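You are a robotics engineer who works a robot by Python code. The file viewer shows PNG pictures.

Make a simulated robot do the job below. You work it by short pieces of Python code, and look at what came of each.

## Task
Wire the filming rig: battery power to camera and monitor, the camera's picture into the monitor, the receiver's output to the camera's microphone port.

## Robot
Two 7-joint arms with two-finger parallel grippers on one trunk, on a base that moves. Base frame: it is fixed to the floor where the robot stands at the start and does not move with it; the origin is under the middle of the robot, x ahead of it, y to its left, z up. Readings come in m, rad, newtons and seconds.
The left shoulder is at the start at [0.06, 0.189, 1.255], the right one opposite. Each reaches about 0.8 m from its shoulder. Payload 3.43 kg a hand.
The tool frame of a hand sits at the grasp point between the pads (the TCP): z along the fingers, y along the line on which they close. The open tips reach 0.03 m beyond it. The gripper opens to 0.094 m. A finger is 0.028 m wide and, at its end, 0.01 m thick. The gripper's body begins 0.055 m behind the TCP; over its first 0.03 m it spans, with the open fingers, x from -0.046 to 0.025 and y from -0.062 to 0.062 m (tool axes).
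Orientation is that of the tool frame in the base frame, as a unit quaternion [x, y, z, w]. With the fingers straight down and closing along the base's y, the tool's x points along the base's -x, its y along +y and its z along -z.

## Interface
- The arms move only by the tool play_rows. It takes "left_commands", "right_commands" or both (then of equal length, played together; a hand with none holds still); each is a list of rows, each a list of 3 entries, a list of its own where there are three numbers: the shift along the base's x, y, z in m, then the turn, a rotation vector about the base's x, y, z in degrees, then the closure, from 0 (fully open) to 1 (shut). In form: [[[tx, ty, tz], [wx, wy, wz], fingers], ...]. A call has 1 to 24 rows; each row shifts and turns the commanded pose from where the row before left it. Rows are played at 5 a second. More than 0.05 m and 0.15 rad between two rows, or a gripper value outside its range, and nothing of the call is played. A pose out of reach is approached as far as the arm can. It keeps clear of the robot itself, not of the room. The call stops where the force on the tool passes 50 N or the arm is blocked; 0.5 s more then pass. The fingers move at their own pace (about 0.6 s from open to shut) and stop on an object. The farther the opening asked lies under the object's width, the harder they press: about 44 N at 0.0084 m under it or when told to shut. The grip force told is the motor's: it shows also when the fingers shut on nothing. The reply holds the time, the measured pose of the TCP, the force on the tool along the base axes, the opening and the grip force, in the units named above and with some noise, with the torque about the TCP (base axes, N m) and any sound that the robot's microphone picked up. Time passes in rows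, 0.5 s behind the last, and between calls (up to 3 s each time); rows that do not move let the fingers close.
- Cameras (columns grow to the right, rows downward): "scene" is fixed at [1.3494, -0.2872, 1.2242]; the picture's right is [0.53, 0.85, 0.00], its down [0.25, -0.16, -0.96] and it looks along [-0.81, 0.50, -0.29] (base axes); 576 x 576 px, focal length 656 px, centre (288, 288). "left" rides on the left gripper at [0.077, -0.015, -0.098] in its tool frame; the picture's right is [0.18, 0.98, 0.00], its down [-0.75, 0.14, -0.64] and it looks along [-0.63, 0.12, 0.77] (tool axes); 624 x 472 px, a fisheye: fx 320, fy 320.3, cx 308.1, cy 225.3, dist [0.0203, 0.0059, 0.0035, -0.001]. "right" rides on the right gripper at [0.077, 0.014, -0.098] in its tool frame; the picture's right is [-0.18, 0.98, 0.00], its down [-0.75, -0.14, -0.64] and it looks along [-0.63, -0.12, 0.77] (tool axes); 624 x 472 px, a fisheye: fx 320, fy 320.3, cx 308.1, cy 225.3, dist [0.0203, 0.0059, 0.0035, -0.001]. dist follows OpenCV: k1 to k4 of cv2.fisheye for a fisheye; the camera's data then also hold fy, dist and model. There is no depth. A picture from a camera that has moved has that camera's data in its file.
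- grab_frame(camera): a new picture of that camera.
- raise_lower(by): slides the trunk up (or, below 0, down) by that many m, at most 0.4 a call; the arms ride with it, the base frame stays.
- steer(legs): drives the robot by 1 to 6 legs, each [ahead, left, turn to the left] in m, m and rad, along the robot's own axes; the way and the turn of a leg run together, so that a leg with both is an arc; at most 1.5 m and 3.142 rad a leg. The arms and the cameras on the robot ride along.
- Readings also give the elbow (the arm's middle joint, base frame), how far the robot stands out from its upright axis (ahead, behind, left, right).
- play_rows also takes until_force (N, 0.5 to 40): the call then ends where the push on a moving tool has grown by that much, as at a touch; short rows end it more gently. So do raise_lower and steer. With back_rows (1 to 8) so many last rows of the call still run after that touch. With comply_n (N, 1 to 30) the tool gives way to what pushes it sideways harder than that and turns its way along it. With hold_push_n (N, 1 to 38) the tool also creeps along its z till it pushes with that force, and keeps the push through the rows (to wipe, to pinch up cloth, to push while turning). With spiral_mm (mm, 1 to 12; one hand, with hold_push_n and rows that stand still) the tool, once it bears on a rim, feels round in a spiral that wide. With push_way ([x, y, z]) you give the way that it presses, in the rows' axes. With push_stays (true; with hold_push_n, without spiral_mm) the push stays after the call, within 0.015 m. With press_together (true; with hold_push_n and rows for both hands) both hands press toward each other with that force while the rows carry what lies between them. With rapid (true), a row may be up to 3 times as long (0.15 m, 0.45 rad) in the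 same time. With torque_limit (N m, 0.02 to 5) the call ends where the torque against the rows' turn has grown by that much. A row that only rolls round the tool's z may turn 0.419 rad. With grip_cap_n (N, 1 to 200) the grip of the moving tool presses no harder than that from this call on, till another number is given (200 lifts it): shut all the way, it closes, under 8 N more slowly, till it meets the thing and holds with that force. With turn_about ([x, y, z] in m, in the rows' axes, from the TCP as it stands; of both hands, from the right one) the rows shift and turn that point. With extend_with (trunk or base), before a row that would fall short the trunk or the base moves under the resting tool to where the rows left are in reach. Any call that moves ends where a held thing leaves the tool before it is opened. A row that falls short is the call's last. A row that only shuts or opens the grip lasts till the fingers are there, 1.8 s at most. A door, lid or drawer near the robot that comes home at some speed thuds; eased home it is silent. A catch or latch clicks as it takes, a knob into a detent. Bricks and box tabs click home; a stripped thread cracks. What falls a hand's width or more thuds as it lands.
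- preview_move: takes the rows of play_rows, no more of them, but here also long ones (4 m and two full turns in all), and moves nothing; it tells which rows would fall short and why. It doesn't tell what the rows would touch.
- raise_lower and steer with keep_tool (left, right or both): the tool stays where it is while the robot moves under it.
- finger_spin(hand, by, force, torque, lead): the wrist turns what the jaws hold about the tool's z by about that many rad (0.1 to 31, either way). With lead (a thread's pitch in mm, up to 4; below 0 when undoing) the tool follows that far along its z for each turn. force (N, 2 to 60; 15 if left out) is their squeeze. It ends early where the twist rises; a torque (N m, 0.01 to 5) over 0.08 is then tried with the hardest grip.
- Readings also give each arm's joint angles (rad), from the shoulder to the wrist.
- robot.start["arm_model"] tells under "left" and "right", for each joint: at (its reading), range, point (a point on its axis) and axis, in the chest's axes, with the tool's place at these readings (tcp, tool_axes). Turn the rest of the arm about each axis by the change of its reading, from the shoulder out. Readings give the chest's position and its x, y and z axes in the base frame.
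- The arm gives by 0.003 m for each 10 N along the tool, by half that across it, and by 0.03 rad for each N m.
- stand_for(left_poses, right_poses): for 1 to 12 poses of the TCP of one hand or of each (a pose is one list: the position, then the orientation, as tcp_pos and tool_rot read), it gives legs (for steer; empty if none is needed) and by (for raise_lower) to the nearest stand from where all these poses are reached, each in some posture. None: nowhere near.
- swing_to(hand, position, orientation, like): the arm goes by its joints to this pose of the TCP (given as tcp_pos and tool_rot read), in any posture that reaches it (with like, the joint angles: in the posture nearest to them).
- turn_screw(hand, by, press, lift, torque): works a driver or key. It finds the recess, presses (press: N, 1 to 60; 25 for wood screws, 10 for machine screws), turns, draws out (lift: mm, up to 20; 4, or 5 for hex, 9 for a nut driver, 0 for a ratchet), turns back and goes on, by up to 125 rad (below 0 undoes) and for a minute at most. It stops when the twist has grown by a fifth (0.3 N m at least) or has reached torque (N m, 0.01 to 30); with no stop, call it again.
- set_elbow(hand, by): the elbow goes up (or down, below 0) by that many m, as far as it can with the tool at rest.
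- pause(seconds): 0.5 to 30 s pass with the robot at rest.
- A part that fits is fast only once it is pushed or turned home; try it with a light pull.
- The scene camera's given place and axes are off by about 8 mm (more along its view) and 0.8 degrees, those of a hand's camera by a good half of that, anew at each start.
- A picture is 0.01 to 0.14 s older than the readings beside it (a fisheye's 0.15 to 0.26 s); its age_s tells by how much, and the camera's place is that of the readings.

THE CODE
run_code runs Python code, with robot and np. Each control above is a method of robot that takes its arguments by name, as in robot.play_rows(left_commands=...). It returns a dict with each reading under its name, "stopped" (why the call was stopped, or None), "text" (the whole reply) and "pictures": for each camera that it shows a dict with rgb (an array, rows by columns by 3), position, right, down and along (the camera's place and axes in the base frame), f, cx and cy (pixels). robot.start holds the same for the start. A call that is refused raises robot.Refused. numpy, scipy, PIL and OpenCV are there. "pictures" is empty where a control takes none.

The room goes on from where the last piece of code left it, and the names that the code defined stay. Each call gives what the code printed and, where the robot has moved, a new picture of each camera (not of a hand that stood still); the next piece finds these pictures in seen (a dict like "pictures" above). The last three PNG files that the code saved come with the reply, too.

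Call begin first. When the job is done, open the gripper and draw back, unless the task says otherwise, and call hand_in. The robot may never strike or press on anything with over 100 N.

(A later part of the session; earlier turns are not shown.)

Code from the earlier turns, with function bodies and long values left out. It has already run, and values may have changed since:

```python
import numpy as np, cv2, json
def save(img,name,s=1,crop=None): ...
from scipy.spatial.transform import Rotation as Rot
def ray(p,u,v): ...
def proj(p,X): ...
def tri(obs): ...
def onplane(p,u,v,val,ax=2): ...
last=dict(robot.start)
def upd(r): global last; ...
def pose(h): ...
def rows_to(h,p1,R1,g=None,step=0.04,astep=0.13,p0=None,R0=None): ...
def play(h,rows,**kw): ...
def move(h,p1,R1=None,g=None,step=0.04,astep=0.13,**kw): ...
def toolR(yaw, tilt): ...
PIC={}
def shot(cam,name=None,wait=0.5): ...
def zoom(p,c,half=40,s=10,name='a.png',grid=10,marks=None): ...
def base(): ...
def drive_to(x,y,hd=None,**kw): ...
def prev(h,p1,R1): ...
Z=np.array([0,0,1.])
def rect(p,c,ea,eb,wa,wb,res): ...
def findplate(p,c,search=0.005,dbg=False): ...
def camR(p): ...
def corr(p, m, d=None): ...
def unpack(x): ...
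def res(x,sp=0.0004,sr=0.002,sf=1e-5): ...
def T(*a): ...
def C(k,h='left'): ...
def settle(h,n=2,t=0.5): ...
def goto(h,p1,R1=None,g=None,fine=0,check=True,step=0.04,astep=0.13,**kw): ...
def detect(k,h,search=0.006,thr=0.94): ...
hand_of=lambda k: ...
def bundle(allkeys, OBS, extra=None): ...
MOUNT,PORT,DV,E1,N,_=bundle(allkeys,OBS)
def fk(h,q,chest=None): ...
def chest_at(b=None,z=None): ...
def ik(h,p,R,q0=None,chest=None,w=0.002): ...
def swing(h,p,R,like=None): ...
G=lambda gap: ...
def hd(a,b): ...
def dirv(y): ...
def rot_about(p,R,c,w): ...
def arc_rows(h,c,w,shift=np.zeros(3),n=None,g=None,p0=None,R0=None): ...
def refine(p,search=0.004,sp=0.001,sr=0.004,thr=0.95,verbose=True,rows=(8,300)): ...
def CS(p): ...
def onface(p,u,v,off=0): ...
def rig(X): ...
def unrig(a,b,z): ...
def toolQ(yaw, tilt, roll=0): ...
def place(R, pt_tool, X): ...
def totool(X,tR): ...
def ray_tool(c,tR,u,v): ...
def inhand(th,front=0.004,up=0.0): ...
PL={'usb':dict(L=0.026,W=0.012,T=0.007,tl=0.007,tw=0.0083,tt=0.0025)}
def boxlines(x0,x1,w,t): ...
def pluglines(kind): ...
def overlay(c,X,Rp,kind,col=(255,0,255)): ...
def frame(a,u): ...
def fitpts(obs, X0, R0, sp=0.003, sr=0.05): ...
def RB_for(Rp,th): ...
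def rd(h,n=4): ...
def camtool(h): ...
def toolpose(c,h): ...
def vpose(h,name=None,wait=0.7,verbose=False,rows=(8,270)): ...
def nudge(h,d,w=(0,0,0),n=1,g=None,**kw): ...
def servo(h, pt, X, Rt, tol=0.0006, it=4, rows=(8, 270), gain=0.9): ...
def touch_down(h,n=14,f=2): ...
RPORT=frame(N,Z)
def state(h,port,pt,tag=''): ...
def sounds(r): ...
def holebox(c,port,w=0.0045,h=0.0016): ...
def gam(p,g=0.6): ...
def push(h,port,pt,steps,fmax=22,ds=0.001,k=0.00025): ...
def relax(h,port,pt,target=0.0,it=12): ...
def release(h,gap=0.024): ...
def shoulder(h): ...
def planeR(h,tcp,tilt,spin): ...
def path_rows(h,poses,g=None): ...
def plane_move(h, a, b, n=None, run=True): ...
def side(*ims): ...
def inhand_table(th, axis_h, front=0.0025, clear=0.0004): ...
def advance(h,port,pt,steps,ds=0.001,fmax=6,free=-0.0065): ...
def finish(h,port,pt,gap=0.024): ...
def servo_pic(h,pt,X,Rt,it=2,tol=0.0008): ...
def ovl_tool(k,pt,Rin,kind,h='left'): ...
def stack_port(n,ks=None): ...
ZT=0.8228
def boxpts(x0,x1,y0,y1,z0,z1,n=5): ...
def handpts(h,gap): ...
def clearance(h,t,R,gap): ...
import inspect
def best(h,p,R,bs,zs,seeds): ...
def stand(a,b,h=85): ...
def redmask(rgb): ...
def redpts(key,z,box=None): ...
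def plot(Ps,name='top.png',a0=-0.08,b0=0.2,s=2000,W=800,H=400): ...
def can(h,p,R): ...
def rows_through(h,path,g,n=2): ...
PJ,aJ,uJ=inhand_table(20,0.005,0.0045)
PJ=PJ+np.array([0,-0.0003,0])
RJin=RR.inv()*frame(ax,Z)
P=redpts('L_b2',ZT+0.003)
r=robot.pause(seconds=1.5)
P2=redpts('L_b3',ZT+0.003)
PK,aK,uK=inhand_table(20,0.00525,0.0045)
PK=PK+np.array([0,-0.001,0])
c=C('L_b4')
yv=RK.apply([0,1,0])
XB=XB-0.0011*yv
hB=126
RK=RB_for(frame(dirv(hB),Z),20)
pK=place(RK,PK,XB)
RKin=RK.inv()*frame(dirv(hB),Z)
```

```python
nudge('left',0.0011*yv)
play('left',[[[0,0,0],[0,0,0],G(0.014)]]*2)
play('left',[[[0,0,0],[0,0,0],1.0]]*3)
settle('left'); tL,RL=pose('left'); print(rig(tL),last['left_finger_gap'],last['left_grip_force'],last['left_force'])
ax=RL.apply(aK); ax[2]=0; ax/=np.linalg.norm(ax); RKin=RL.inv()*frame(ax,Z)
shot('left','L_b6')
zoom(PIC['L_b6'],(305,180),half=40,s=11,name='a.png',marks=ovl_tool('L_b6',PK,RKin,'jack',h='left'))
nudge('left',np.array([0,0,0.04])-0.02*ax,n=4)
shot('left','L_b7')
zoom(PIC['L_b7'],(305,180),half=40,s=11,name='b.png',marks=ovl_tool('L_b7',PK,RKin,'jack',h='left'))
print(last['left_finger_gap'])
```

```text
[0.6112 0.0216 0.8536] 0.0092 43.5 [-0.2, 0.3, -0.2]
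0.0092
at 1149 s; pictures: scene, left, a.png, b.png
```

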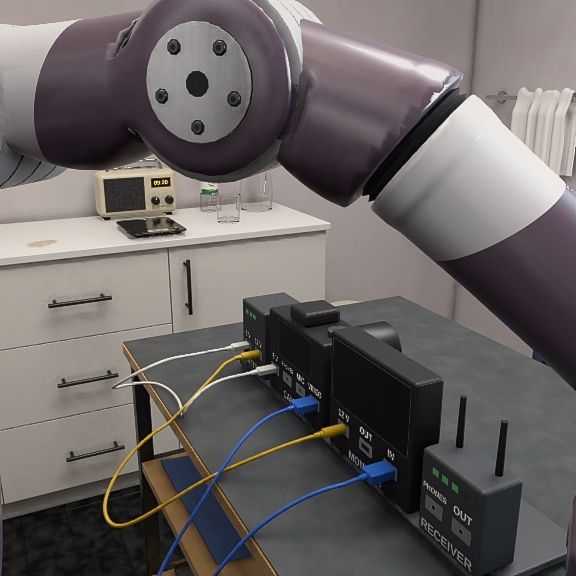

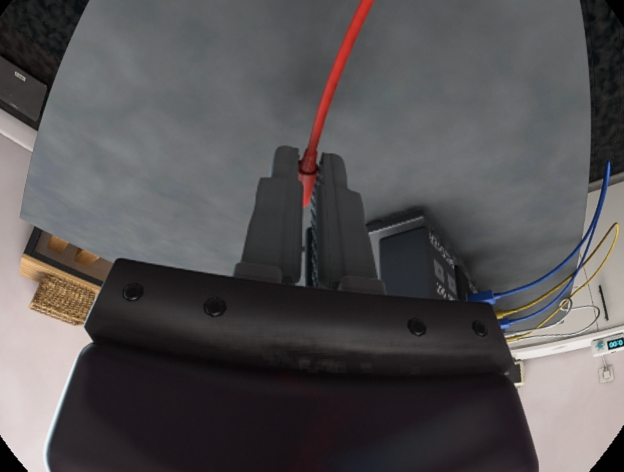

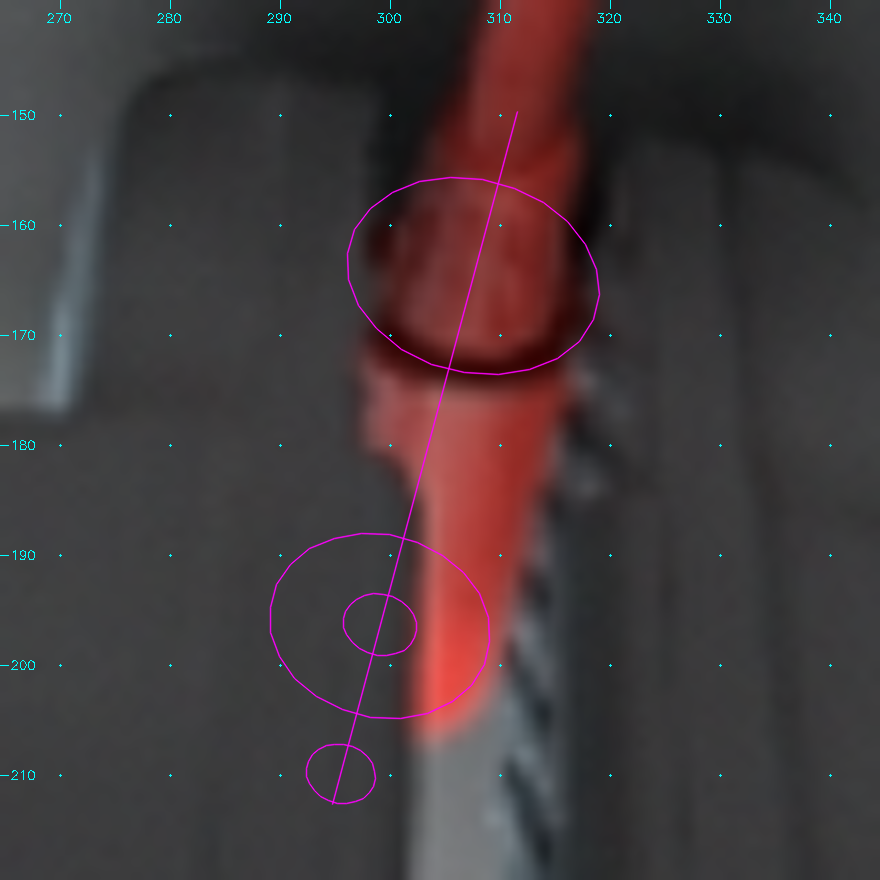

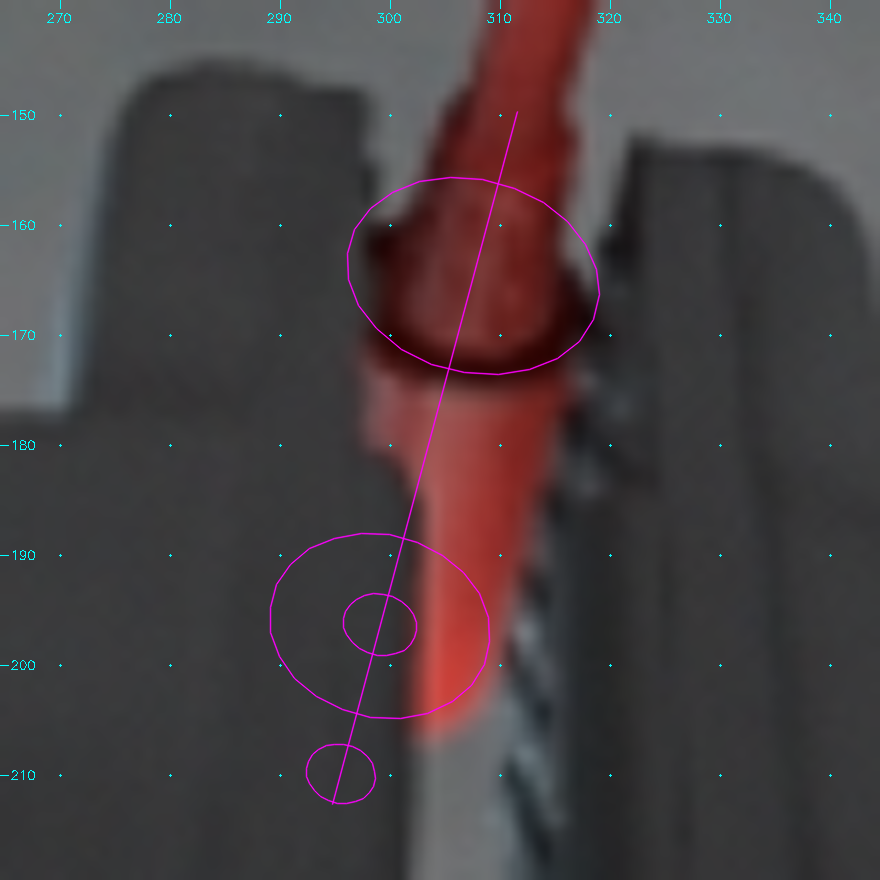

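```python
goto('right',unrig(0.92,-0.28,0.98),toolQ(-20,20),step=0.02)
goto('left',unrig(0.58,-0.02,1.05),toolQ(100,22),step=0.02)
goto('right',unrig(0.88,-0.10,1.05),toolQ(40,22),step=0.02)
r=robot.raise_lower(by=0.14); upd(r)
goto('left',unrig(0.45,0.0,1.20),toolQ(85,25),step=0.02)
goto('right',unrig(0.78,-0.02,1.19),toolQ(70,25),step=0.02)
print(last['left_joint angles'],last['right_joint angles'],last['left_finger_gap'],last['right_finger_gap'])
X=unrig(0.35,-0.64,0); drive_to(X[0],X[1],85)
print(rig(pose('left')[0]),rig(pose('right')[0]),last['chest position'])
```

```text
right at [ 1.4529 -0.2364  0.9794] err mm [-1.1 -0.3 -0.6] deg [-0.05  0.01 -0.23] F [0.04, 0.38, -0.13] gap 0.0096
left at [1.1391 0.0508 1.0492] err mm [ 1.3 -1.6 -0.8] deg [ 0.17  0.   -0.17] F [0.08, 0.04, 0.06] gap 0.0092
right at [ 1.4302 -0.0526  1.0524] err mm [0.5 0.7 2.4] deg [0.3  0.26 0.34] F [-0.24, -0.13, -0.32] gap 0.0096
left at [1.0094 0.0843 1.1995] err mm [-0.6  0.7 -0.5] deg [ 0.03  0.12 -0.04] F [0.1, -0.07, -0.26] gap 0.0092
right at [1.3378 0.0345 1.192 ] err mm [ 0.7 -0.5  2. ] deg [ 0.2  -0.08 -0.11] F [0.27, 0.33, 0.0] gap 0.0096
[-0.454, 0.552, 0.037, 1.92, -0.693, 0.304, 1.091] [0.293, 0.559, -0.108, 2.182, 0.222, 0.07, -0.251] 0.0092 0.0096
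base [ 0.8597 -0.5432  1.478 ] 84.7 None [0.523, 0.262, 0.276, 0.358]
[ 0.338  -0.1392  1.1996] [ 0.6705 -0.1626  1.1923] [0.8608, -0.5425, 1.3358]
at 1167 s; pictures: scene, right, left
```

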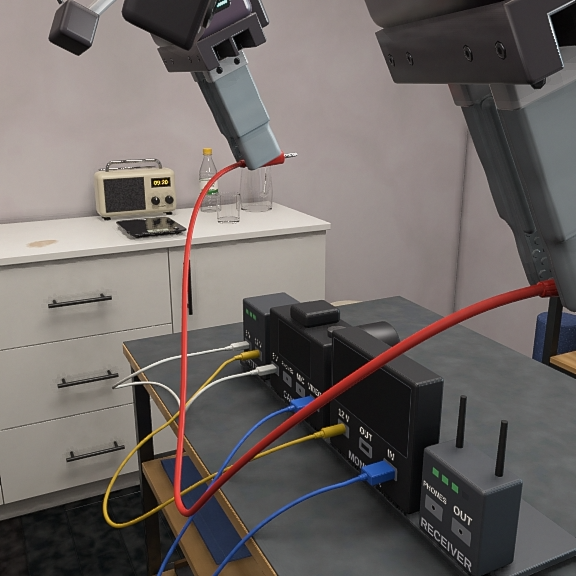

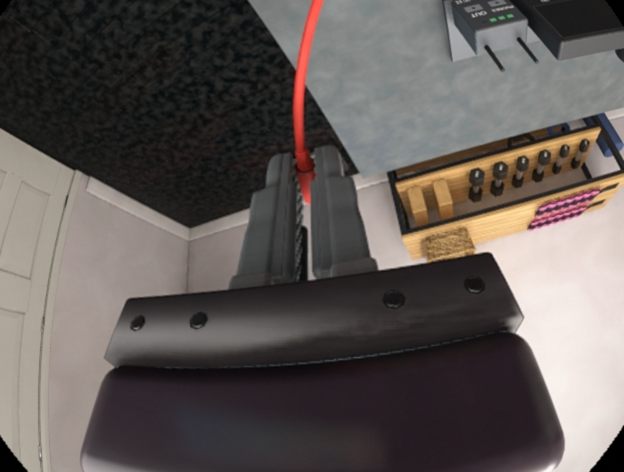

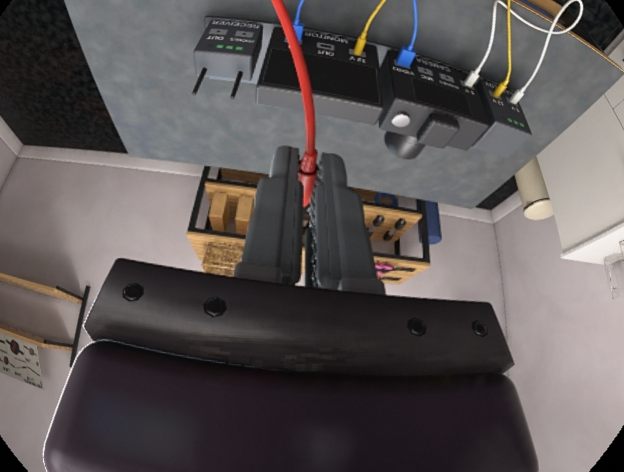

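```python
goto('left',unrig(0.30,-0.12,1.21),toolQ(70,20),step=0.02)
goto('right',unrig(0.57,-0.17,1.15),toolQ(58,20),step=0.02)
settle('right',n=3); shot('scene','S_j1'); cS=CS(PIC['S_j1'])
def avgpose(h,n=4):
    T=[];Q=[]
    for i in range(n):
        r=robot.pause(seconds=0.5); upd(r); T.append(r[h+'_tcp_pos']); Q.append(r[h+'_tool_rot'])
    return np.mean(T,0),Rot.from_quat(Q).mean()
tR,RR=avgpose('right'); tL,RL=avgpose('left')
for nm,(t,R,P_,Rin),half in (('a.png',(tR,RR,PJ,RJin),70),('b.png',(tL,RL,PK,RKin),40)):
    X=t+R.apply(P_); uv=np.ravel(proj(cS,X-0.01*R.apply(aJ)))
    zoom(PIC['S_j1'],tuple(uv.round().astype(int)),half=half,s=int(450/half),name=nm,marks=overlay(cS,X,R*Rin,'jack'))
```

```text
left at [ 0.8497 -0.0242  1.2103] err mm [-0.5 -1.3  0.3] deg [0.13 0.22 0.36] F [0.06, 0.1, -0.29] gap 0.0091
right at [ 1.1157 -0.0986  1.1515] err mm [ 0.9 -2.4  1.5] deg [-0.03 -0.06  0.22] F [0.34, -0.28, -0.27] gap 0.0096
at 1180 s; pictures: scene, right, left, a.png, b.png
```

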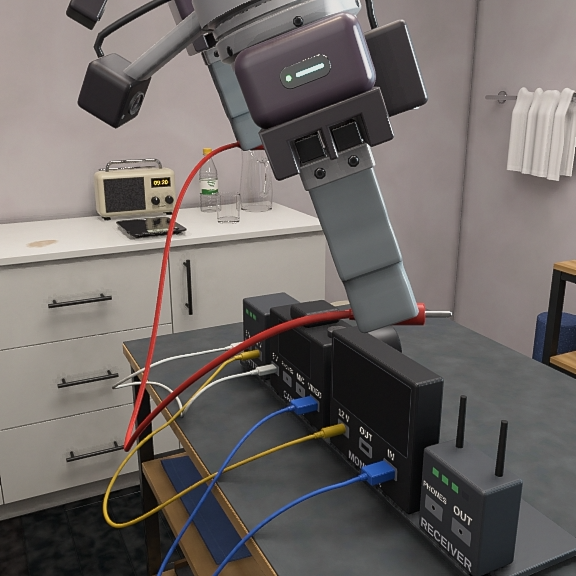

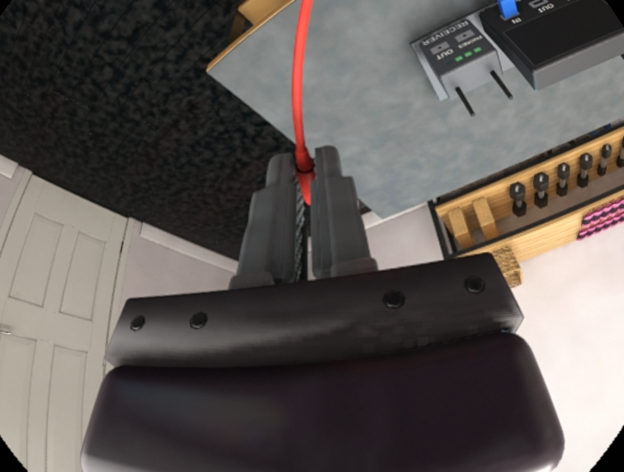

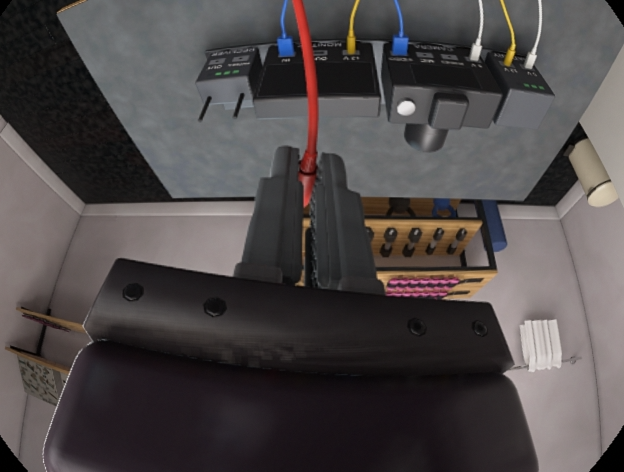

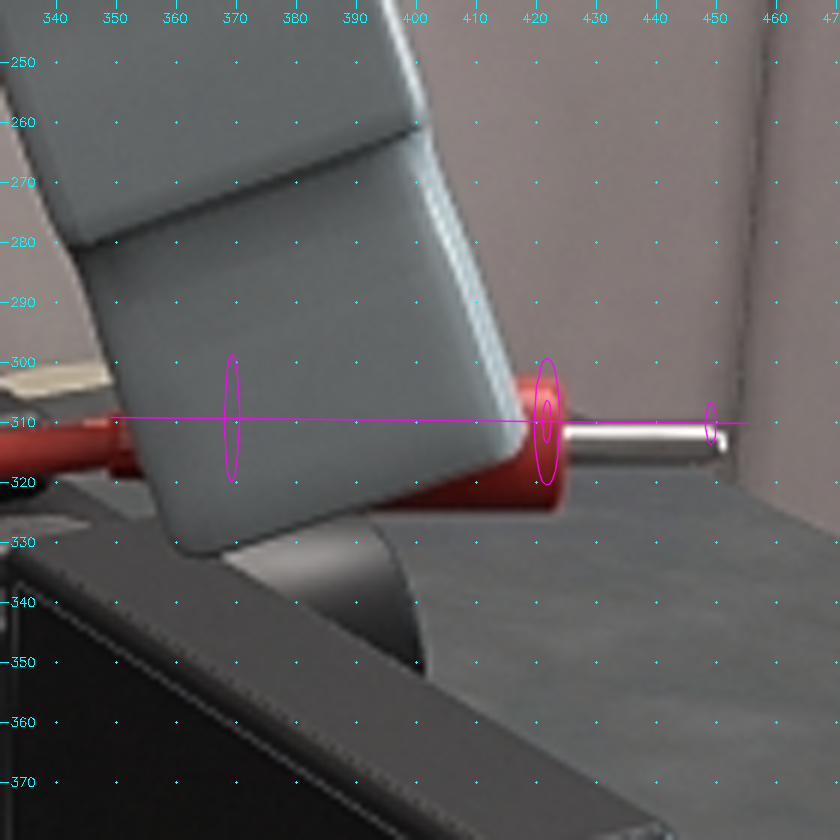

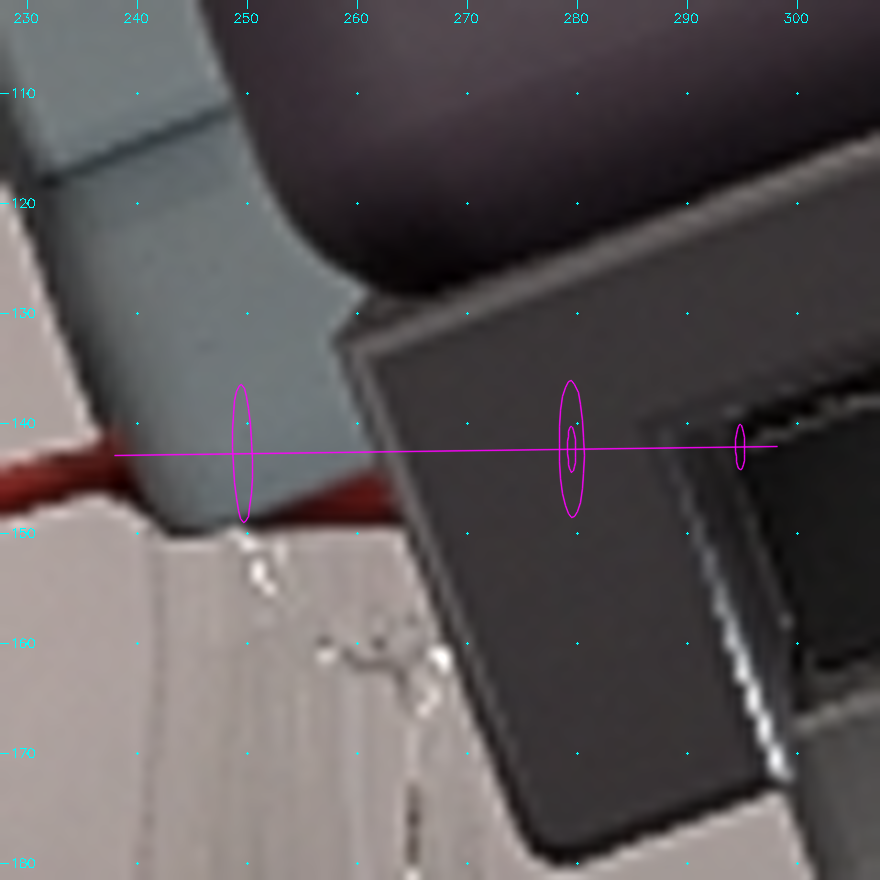

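```python
PL['jack']=dict(L=0.026,D=0.0105,tl=0.014,td=0.0035)
PJ2=PJ+0.0008*aJ+0.0005*uJ; PK2=PK+0.0006*aK+0.0003*uK
RIK=RPORT*RKin.inv(); RIJ=RPORT*RJin.inv()
goto('right',unrig(0.53,-0.08,1.20),toolQ(85,20),step=0.02)
goto('left',unrig(0.167,-0.08,1.20),RIK,step=0.02)
r=robot.raise_lower(by=1.155-last['chest position'][2]); upd(r)
print(rig(pose('left')[0]),rig(pose('right')[0]),last['chest position'])
print(clearance('left',place(RIK,PK2,PORT['CMIC']),RIK,0.018))
print(clearance('right',place(RIJ,PJ2,PORT['ROUT']),RIJ,0.018))
goto('left',place(RIK,PK2,unrig(0.167,-0.045,0.915)),RIK,step=0.02)
print(last['left_joint angles'],last['right_joint angles'])
```

```text
right at [ 1.0821 -0.0004  1.1983] err mm [-0.7  2.6 -1.7] deg [ 0.06 -0.05 -0.36] F [0.01, 0.18, -0.03] gap 0.0096
left at [0.7243 0.027  1.1984] err mm [ 3.1 -1.4 -1.6] deg [-0.09 -0.38 -0.63] F [-0.05, -0.08, 0.13] gap 0.0088
[ 0.1691 -0.0815  1.0203] [ 0.5297 -0.0792  1.0207] [0.859, -0.5411, 1.1566]
[(0.0052, 'finger', 'camera'), (0.0128, 'box', 'hump'), (0.0229, 'box', 'camera')]
[(0.0054, 'finger', 'receiver'), (0.023, 'box', 'antennas'), (0.0277, 'finger', 'antennas')]
left at [0.7204 0.0372 0.9391] err mm [-0.4  1.2 -1.1] deg [-0.16  0.19  0.38] F [-0.46, -0.47, -0.26] gap 0.0098
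[0.005, 0.82, 0.033, 1.724, -0.012, 0.215, 0.019] [-0.038, 0.665, -0.037, 1.775, -0.037, 0.386, 0.07]
at 1191 s; pictures: scene, right, left
```

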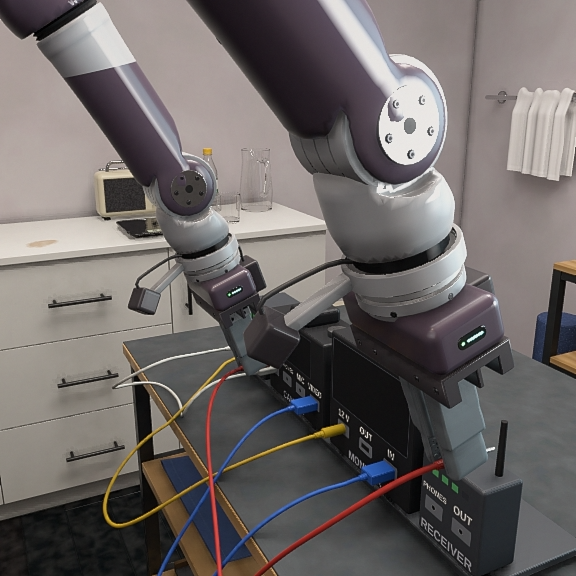

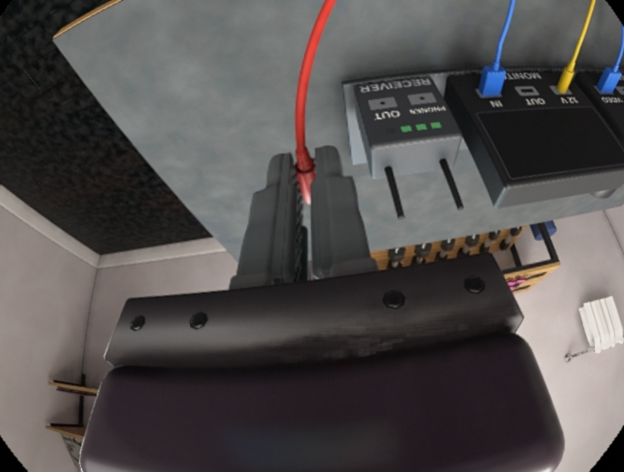

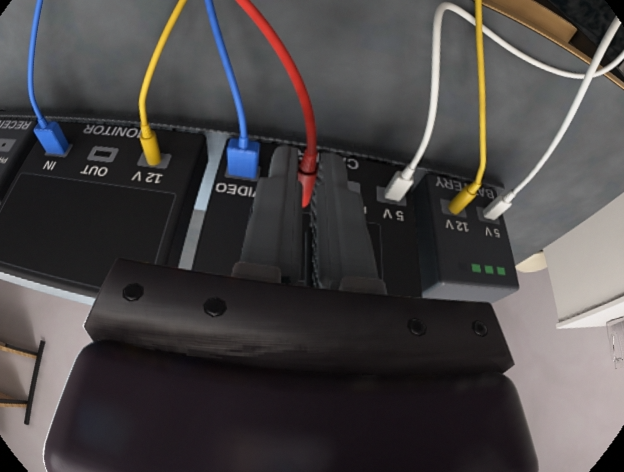

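```python
t,R,c=vpose('left','L_m1')
print(rig(t),rig(pose('left')[0]),last['left_finger_gap'])
zoom(PIC['L_m1'],(305,180),half=40,s=11,name='a.png',marks=ovl_tool('L_m1',PK2,RKin,'jack',h='left'))
shot('scene','S_m1'); cS=CS(PIC['S_m1']); X=t+R.apply(PK2); uv=np.ravel(proj(cS,X))
zoom(PIC['S_m1'],tuple(uv.round().astype(int)),half=35,s=12,name='b.png',marks=overlay(cS,X,R*RKin,'jack'))
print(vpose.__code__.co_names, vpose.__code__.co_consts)
```

```text
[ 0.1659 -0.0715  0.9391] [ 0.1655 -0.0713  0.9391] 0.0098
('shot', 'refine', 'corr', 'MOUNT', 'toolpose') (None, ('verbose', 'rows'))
at 1192 s; pictures: scene, a.png, b.png
```

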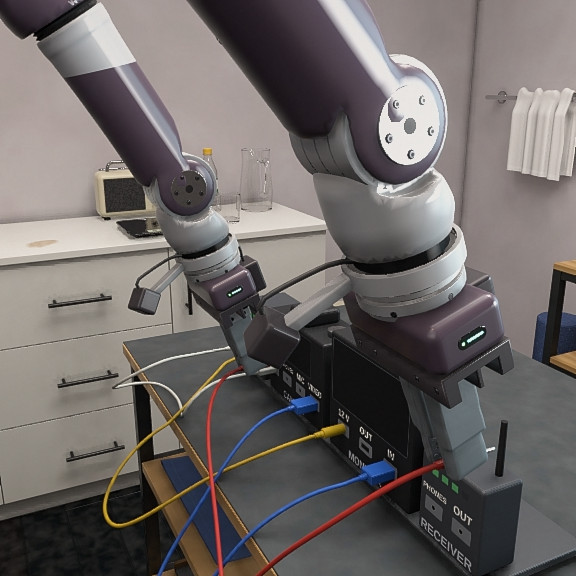

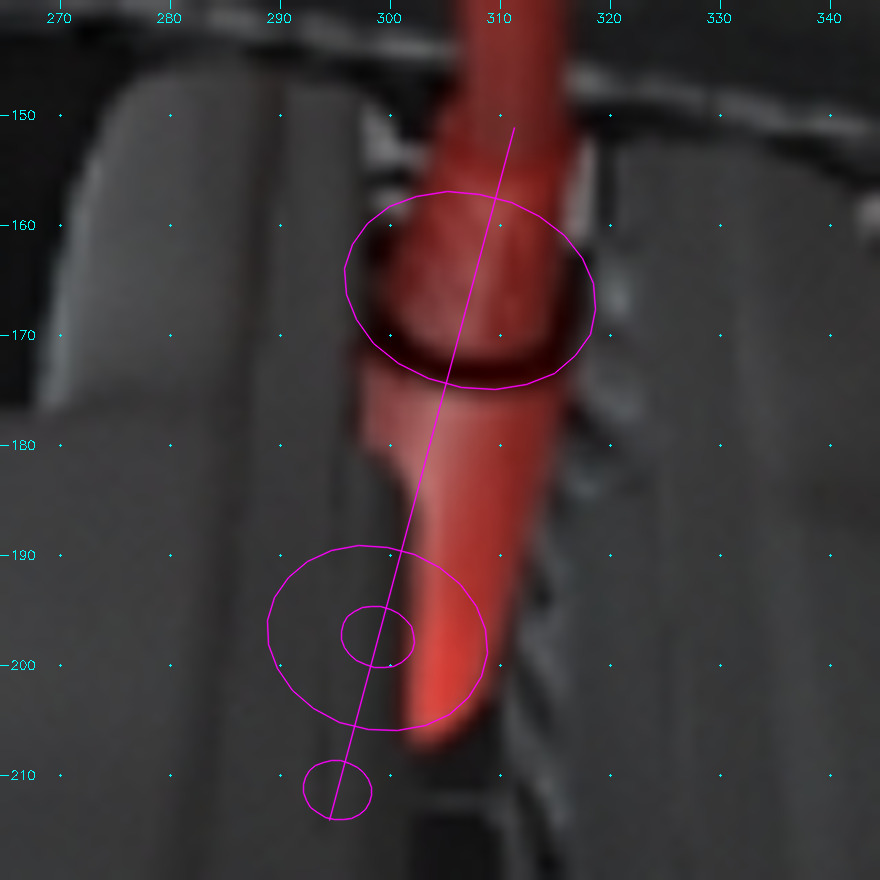

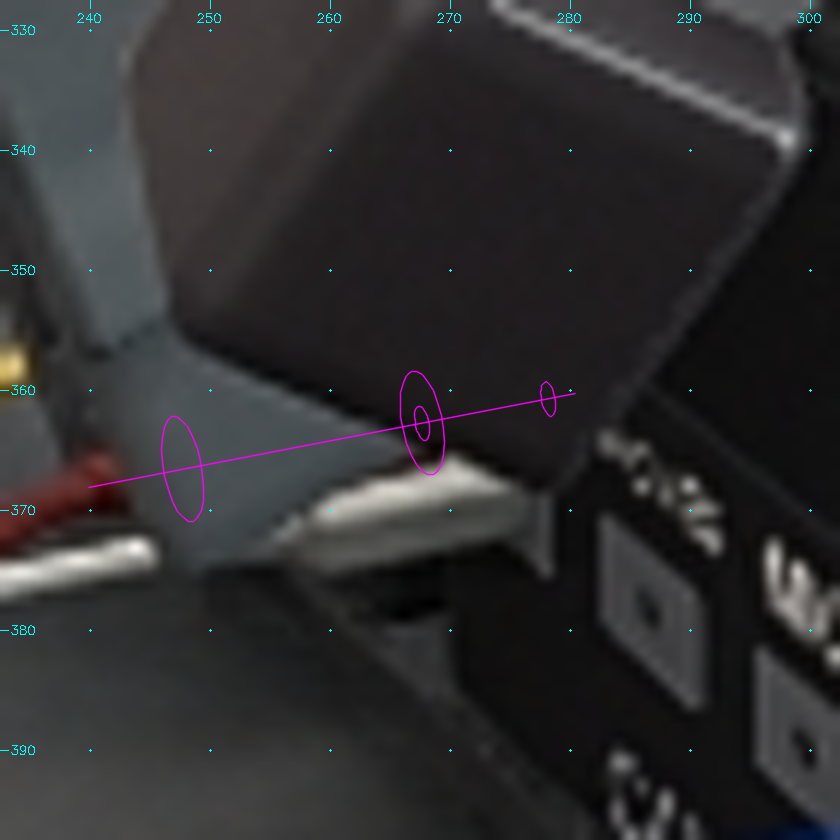

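```python
goto('right',unrig(0.60,-0.03,0.99),toolQ(80,20),step=0.02)
goto('left',place(RIK,PK2,PORT['CMIC']-0.032*N),RIK,step=0.015)
servo('left',PK2,PORT['CMIC']-0.022*N,RIK)
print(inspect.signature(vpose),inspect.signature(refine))
t,R,c=vpose('left','L_m2',verbose=True)
X=t+R.apply(PK2); print(rig(X))
shot('scene','S_m2'); cS=CS(PIC['S_m2']); uv=np.ravel(proj(cS,X))
zoom(PIC['S_m2'],tuple(uv.round().astype(int)),half=30,s=14,name='b.png',marks=overlay(cS,X,R*RKin,'jack')+overlay(cS,PORT['CMIC'],RPORT,'jack',col=(0,255,0))[1:2])
zoom(PIC['L_m2'],(310,200),half=55,s=8,name='a.png',marks=overlay(c,X,R*RKin,'jack'))
```

```text
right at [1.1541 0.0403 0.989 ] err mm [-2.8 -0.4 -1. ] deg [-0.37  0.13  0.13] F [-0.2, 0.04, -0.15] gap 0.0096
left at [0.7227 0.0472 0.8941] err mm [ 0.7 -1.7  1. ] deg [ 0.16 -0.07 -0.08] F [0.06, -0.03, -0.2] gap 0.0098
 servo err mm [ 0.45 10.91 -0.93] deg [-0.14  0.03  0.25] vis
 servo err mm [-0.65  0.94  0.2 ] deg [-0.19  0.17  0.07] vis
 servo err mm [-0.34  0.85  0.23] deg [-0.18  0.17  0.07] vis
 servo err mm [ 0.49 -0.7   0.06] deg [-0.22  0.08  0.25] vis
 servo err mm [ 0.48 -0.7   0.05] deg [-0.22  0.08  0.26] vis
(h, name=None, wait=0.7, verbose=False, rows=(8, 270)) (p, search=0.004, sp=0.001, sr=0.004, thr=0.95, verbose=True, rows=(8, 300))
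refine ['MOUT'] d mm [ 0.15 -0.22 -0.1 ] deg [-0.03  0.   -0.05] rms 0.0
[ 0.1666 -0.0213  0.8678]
at 1203 s; pictures: scene, right, left, b.png, a.png
```

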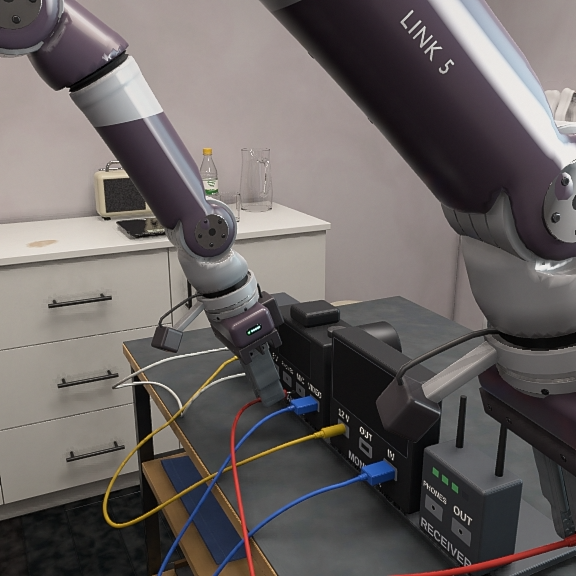

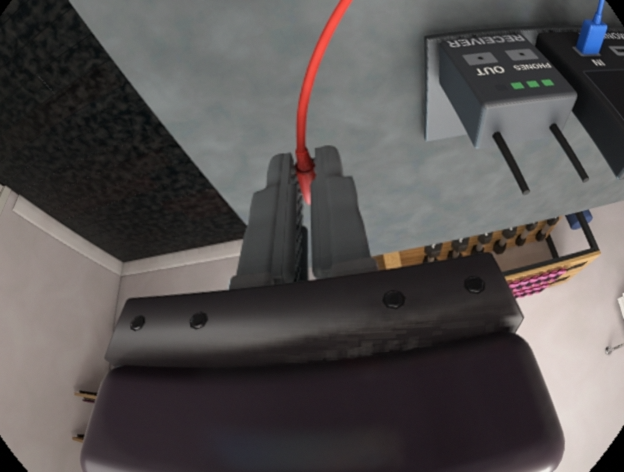

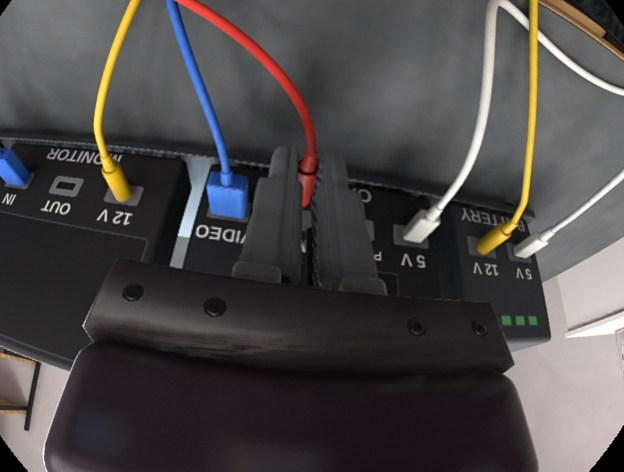

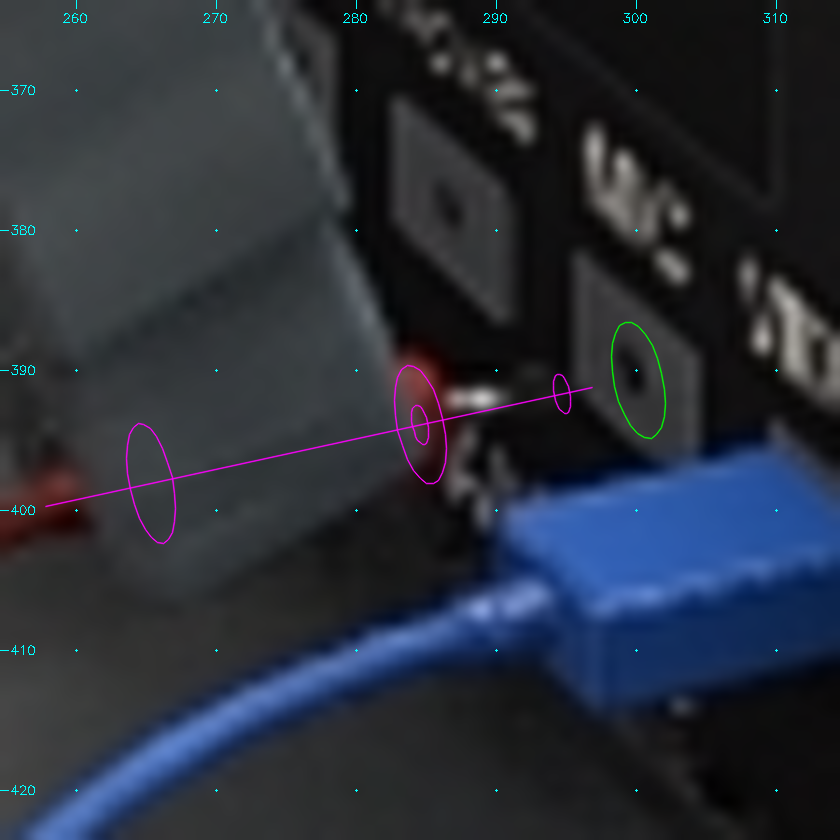

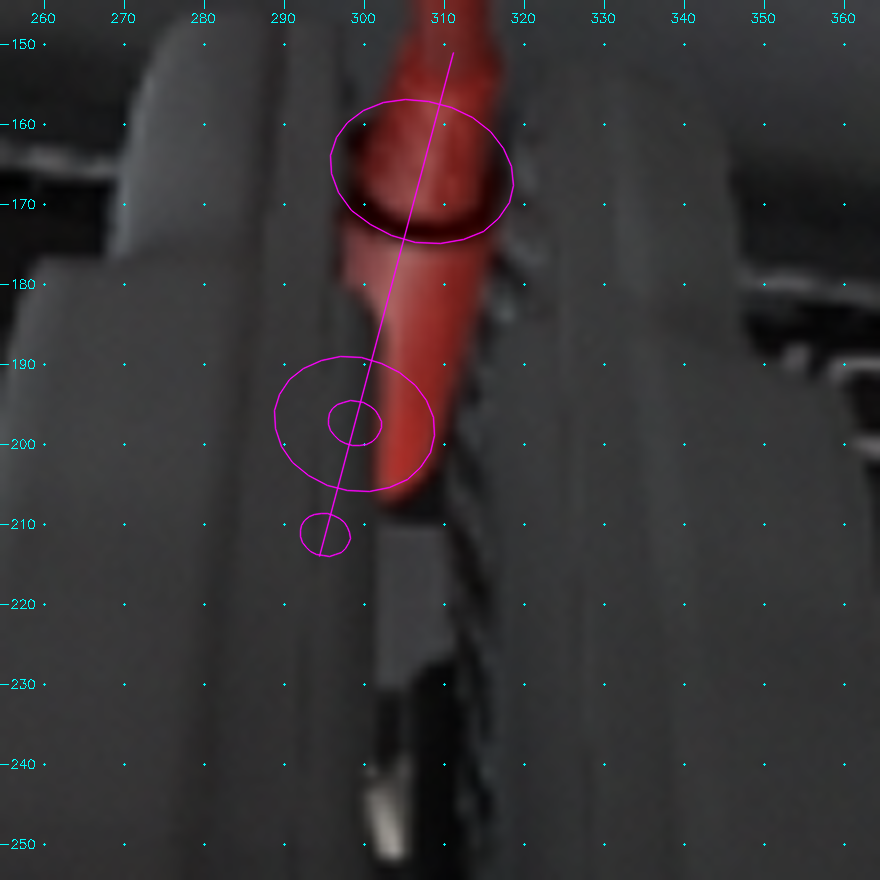

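```python
advance('left','CMIC',PK2,14,fmax=4.5,free=-0.015)
shot('scene','S_m3'); zoom(PIC['S_m3'],(292,392),half=25,s=16,name='b.png')
```

```text
start lat -0.54 depth -21.34 up -0.05 mm | F lat 0.3 n 0.1 up -0.3 | gap 0.0098 
0 lat 0.18 depth -20.67 up -0.37 mm | F lat 0.2 n -0.3 up -0.5 | gap 0.0098 
1 lat 0.20 depth -19.85 up -0.15 mm | F lat 0.1 n -0.1 up -0.1 | gap 0.0098 
2 lat -0.50 depth -19.34 up 1.08 mm | F lat 0.1 n 0.1 up 0.1 | gap 0.0098 
3 lat 0.39 depth -19.33 up -0.41 mm | F lat 0.2 n -0.2 up -0.1 | gap 0.0098 
4 lat 0.10 depth -18.28 up -0.44 mm | F lat 0.2 n 0.2 up -0.3 | gap 0.0098 
5 lat 0.18 depth -15.58 up 0.19 mm | F lat 0.1 n -0.1 up -0.1 | gap 0.0098 
6 lat -0.39 depth -15.91 up -0.14 mm | F lat -0.1 n 0.2 up 0.1 | gap 0.0098 
7 lat -0.17 depth -14.69 up -0.42 mm | F lat -0.0 n 0.1 up -0.1 | gap 0.0098 
8 lat 0.27 depth -12.90 up -0.88 mm | F lat 0.1 n 0.3 up -0.3 | gap 0.0098 
9 lat 0.29 depth -11.34 up -0.47 mm | F lat -0.2 n -2.2 up 0.0 | gap 0.0098 
10 lat -0.32 depth -10.92 up -0.15 mm | F lat 0.4 n -3.9 up 0.3 | gap 0.0098 
11 lat -0.58 depth -9.61 up 0.49 mm | F lat 0.6 n -1.9 up -0.3 | gap 0.0098 
12 lat -0.64 depth -9.56 up 0.54 mm | F lat 0.5 n -3.1 up -0.2 | gap 0.0098 
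13 lat -0.63 depth -9.49 up 0.52 mm | F lat 0.1 n -3.0 up 0.1 | gap 0.0098
at 1223 s; pictures: scene, left, b.png
```

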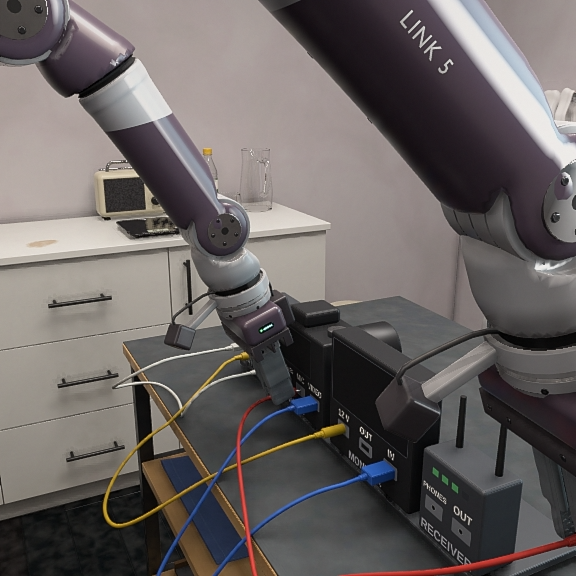

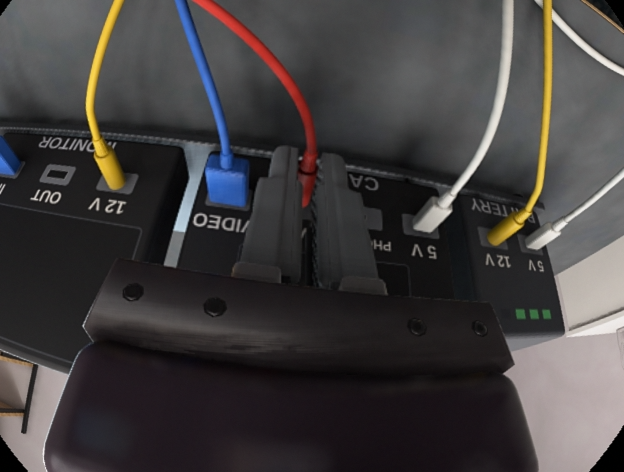

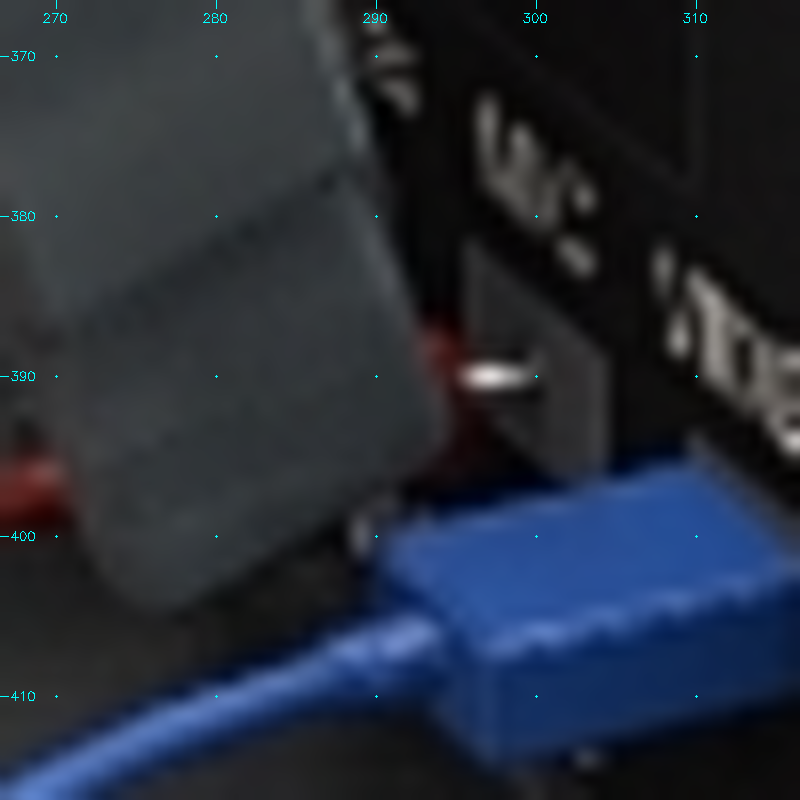

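```python
push('left','CMIC',PK2,20,fmax=15)
shot('scene','S_m4'); zoom(PIC['S_m4'],(292,392),half=25,s=16,name='b.png')
shot('left','L_m4'); zoom(PIC['L_m4'],(305,180),half=40,s=11,name='a.png',marks=ovl_tool('L_m4',PK2,RKin,'jack',h='left'))
```

```text
start lat -0.63 depth -9.49 up 0.52 mm | F lat 0.4 n -2.9 up 0.2 | gap 0.0098 
0 lat 0.64 depth -6.72 up -0.45 mm | F lat -0.2 n -5.2 up 0.3 | gap 0.0098 
1 lat 0.63 depth -6.72 up -0.45 mm | F lat -0.3 n -4.6 up 0.5 | gap 0.0098 
2 lat 0.00 depth -6.87 up -0.04 mm | F lat 0.1 n -6.4 up 0.7 | gap 0.0098 
3 lat -0.01 depth -6.42 up -0.07 mm | F lat -0.1 n -8.2 up 2.3 | gap 0.0098 
4 lat -0.06 depth -5.67 up -0.09 mm | F lat 0.2 n -10.0 up 1.3 | gap 0.0098 
5 lat -0.09 depth -5.46 up -0.09 mm | F lat 1.0 n -10.9 up 1.1 | gap 0.0098 
6 lat 0.50 depth -2.51 up -0.38 mm | F lat -0.1 n -9.9 up 2.6 | gap 0.0098 
  >> heard: snap
7 lat 0.04 depth -1.84 up 0.06 mm | F lat -1.0 n -9.0 up 1.4 | gap 0.0098 
8 lat 0.03 depth -1.64 up 0.24 mm | F lat 0.5 n -8.7 up 0.2 | gap 0.0098 
9 lat -0.29 depth -1.63 up -0.06 mm | F lat 0.7 n -9.3 up 0.0 | gap 0.0098 
10 lat -0.26 depth -1.50 up -0.09 mm | F lat 1.2 n -10.1 up 1.8 | gap 0.0098 
11 lat 0.19 depth -0.75 up -0.04 mm | F lat -0.3 n -12.5 up 2.2 | gap 0.0098 
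12 lat 0.53 depth -0.41 up -0.21 mm | F lat -1.1 n -14.4 up 0.9 | gap 0.0098 
13 lat -0.18 depth -1.46 up 0.22 mm | F lat -0.4 n -16.9 up 1.4 | gap 0.0098
at 1240 s; pictures: scene, left, b.png, a.png
```

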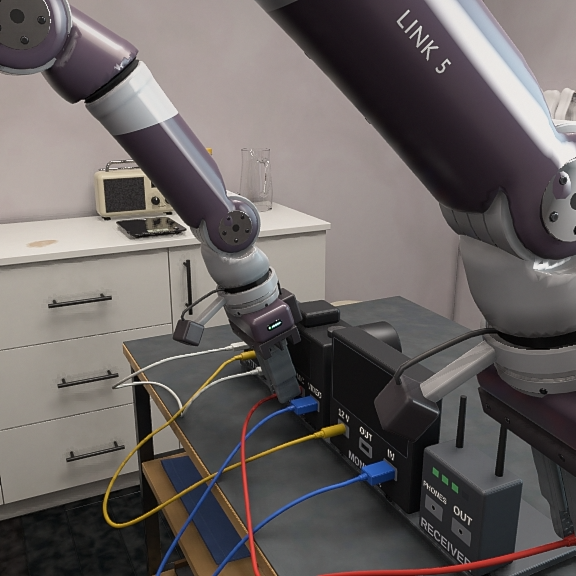

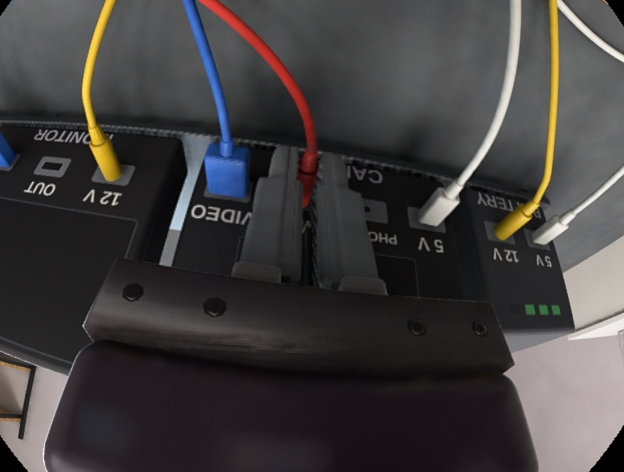

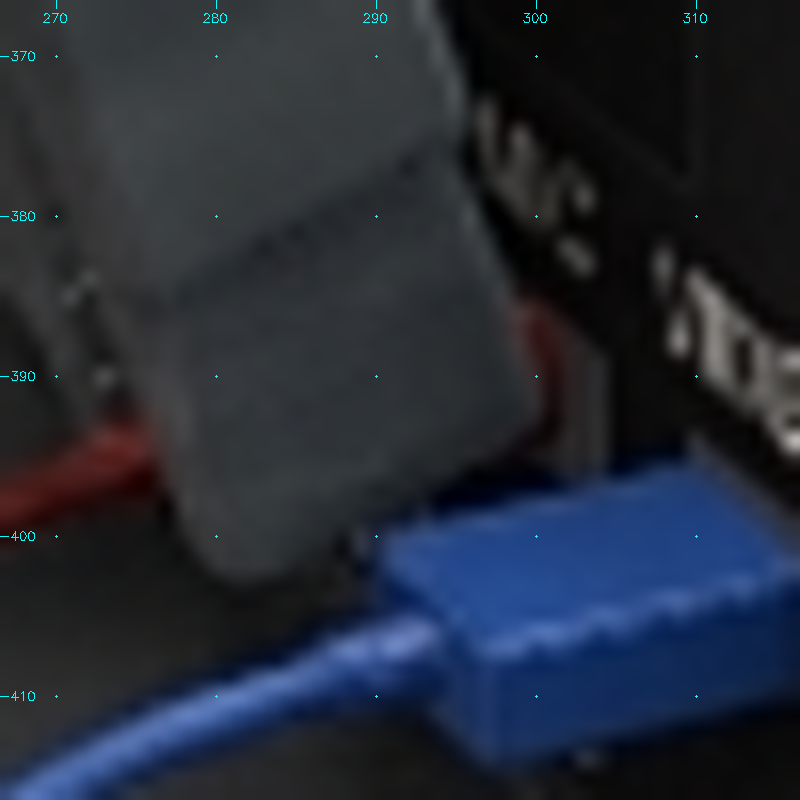

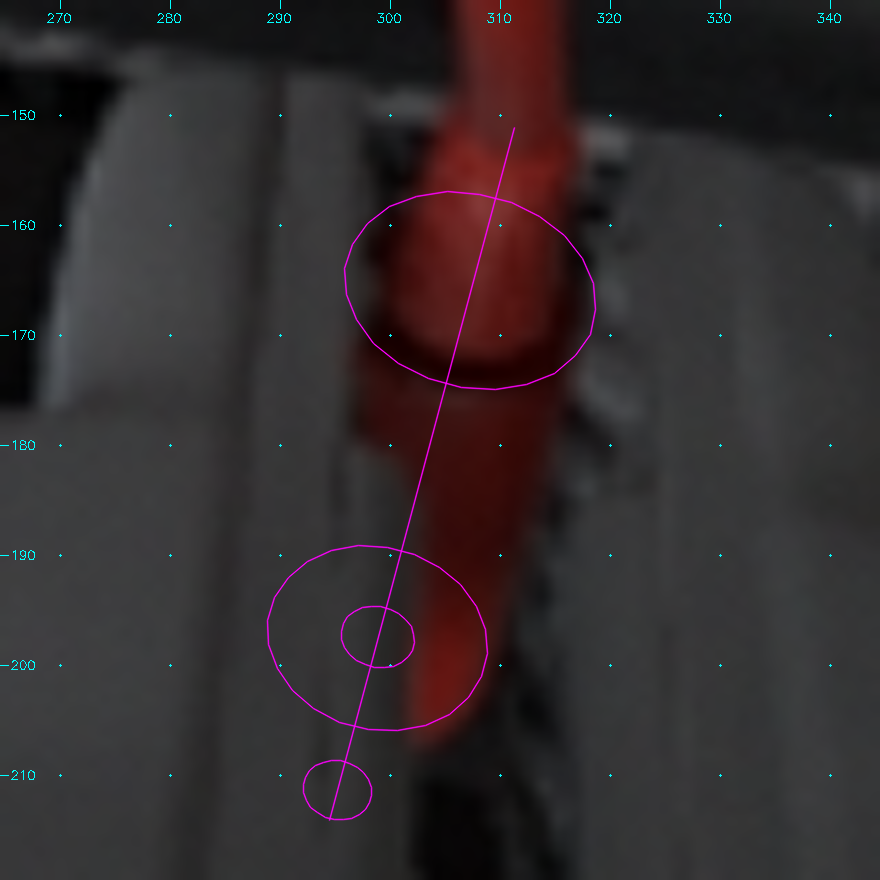

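```python
finish('left','CMIC',PK2,0.019)
print(rig(pose('left')[0]))
```

```text
relax lat -0.18 depth -1.47 up 0.22 mm | F lat -0.0 n -17.2 up 1.2 | gap 0.0098 
relax lat 0.25 depth -0.65 up 0.21 mm | F lat -0.3 n -12.2 up 0.0 | gap 0.0098 
relax lat -0.44 depth -1.80 up 0.50 mm | F lat 0.1 n -8.3 up -0.5 | gap 0.0098 
relax lat -0.47 depth -1.87 up 0.44 mm | F lat -0.6 n -4.1 up -1.4 | gap 0.0098 
relax lat -0.46 depth -1.89 up 0.46 mm | F lat -0.3 n -2.2 up -2.3 | gap 0.0098 
relax lat -0.16 depth -1.43 up 0.16 mm | F lat -0.2 n -2.7 up -0.4 | gap 0.0098 
relax lat -0.42 depth -1.61 up 0.26 mm | F lat 0.4 n -1.3 up -0.5 | gap 0.0098 
relax lat -0.47 depth -1.66 up 0.34 mm | F lat 1.0 n -0.5 up -2.4 | gap 0.0098 
relax lat 0.22 depth -0.87 up 0.01 mm | F lat -1.1 n 0.1 up -0.5 | gap 0.0098 
pull
relax lat 0.25 depth -0.87 up -0.01 mm | F lat -1.1 n 1.1 up -0.1 | gap 0.0098 
relax lat -0.00 depth -1.19 up 0.10 mm | F lat -0.5 n 3.1 up -0.3 | gap 0.0098 
relax lat 0.00 depth -1.18 up 0.11 mm | F lat -0.4 n 3.0 up -0.3 | gap 0.0098 
relax lat 0.30 depth -1.19 up 0.29 mm | F lat 0.4 n -0.2 up 0.5 | gap 0.0098 
[ 0.1641 -0.0622  0.9324]
at 1256 s; pictures: scene, left
```

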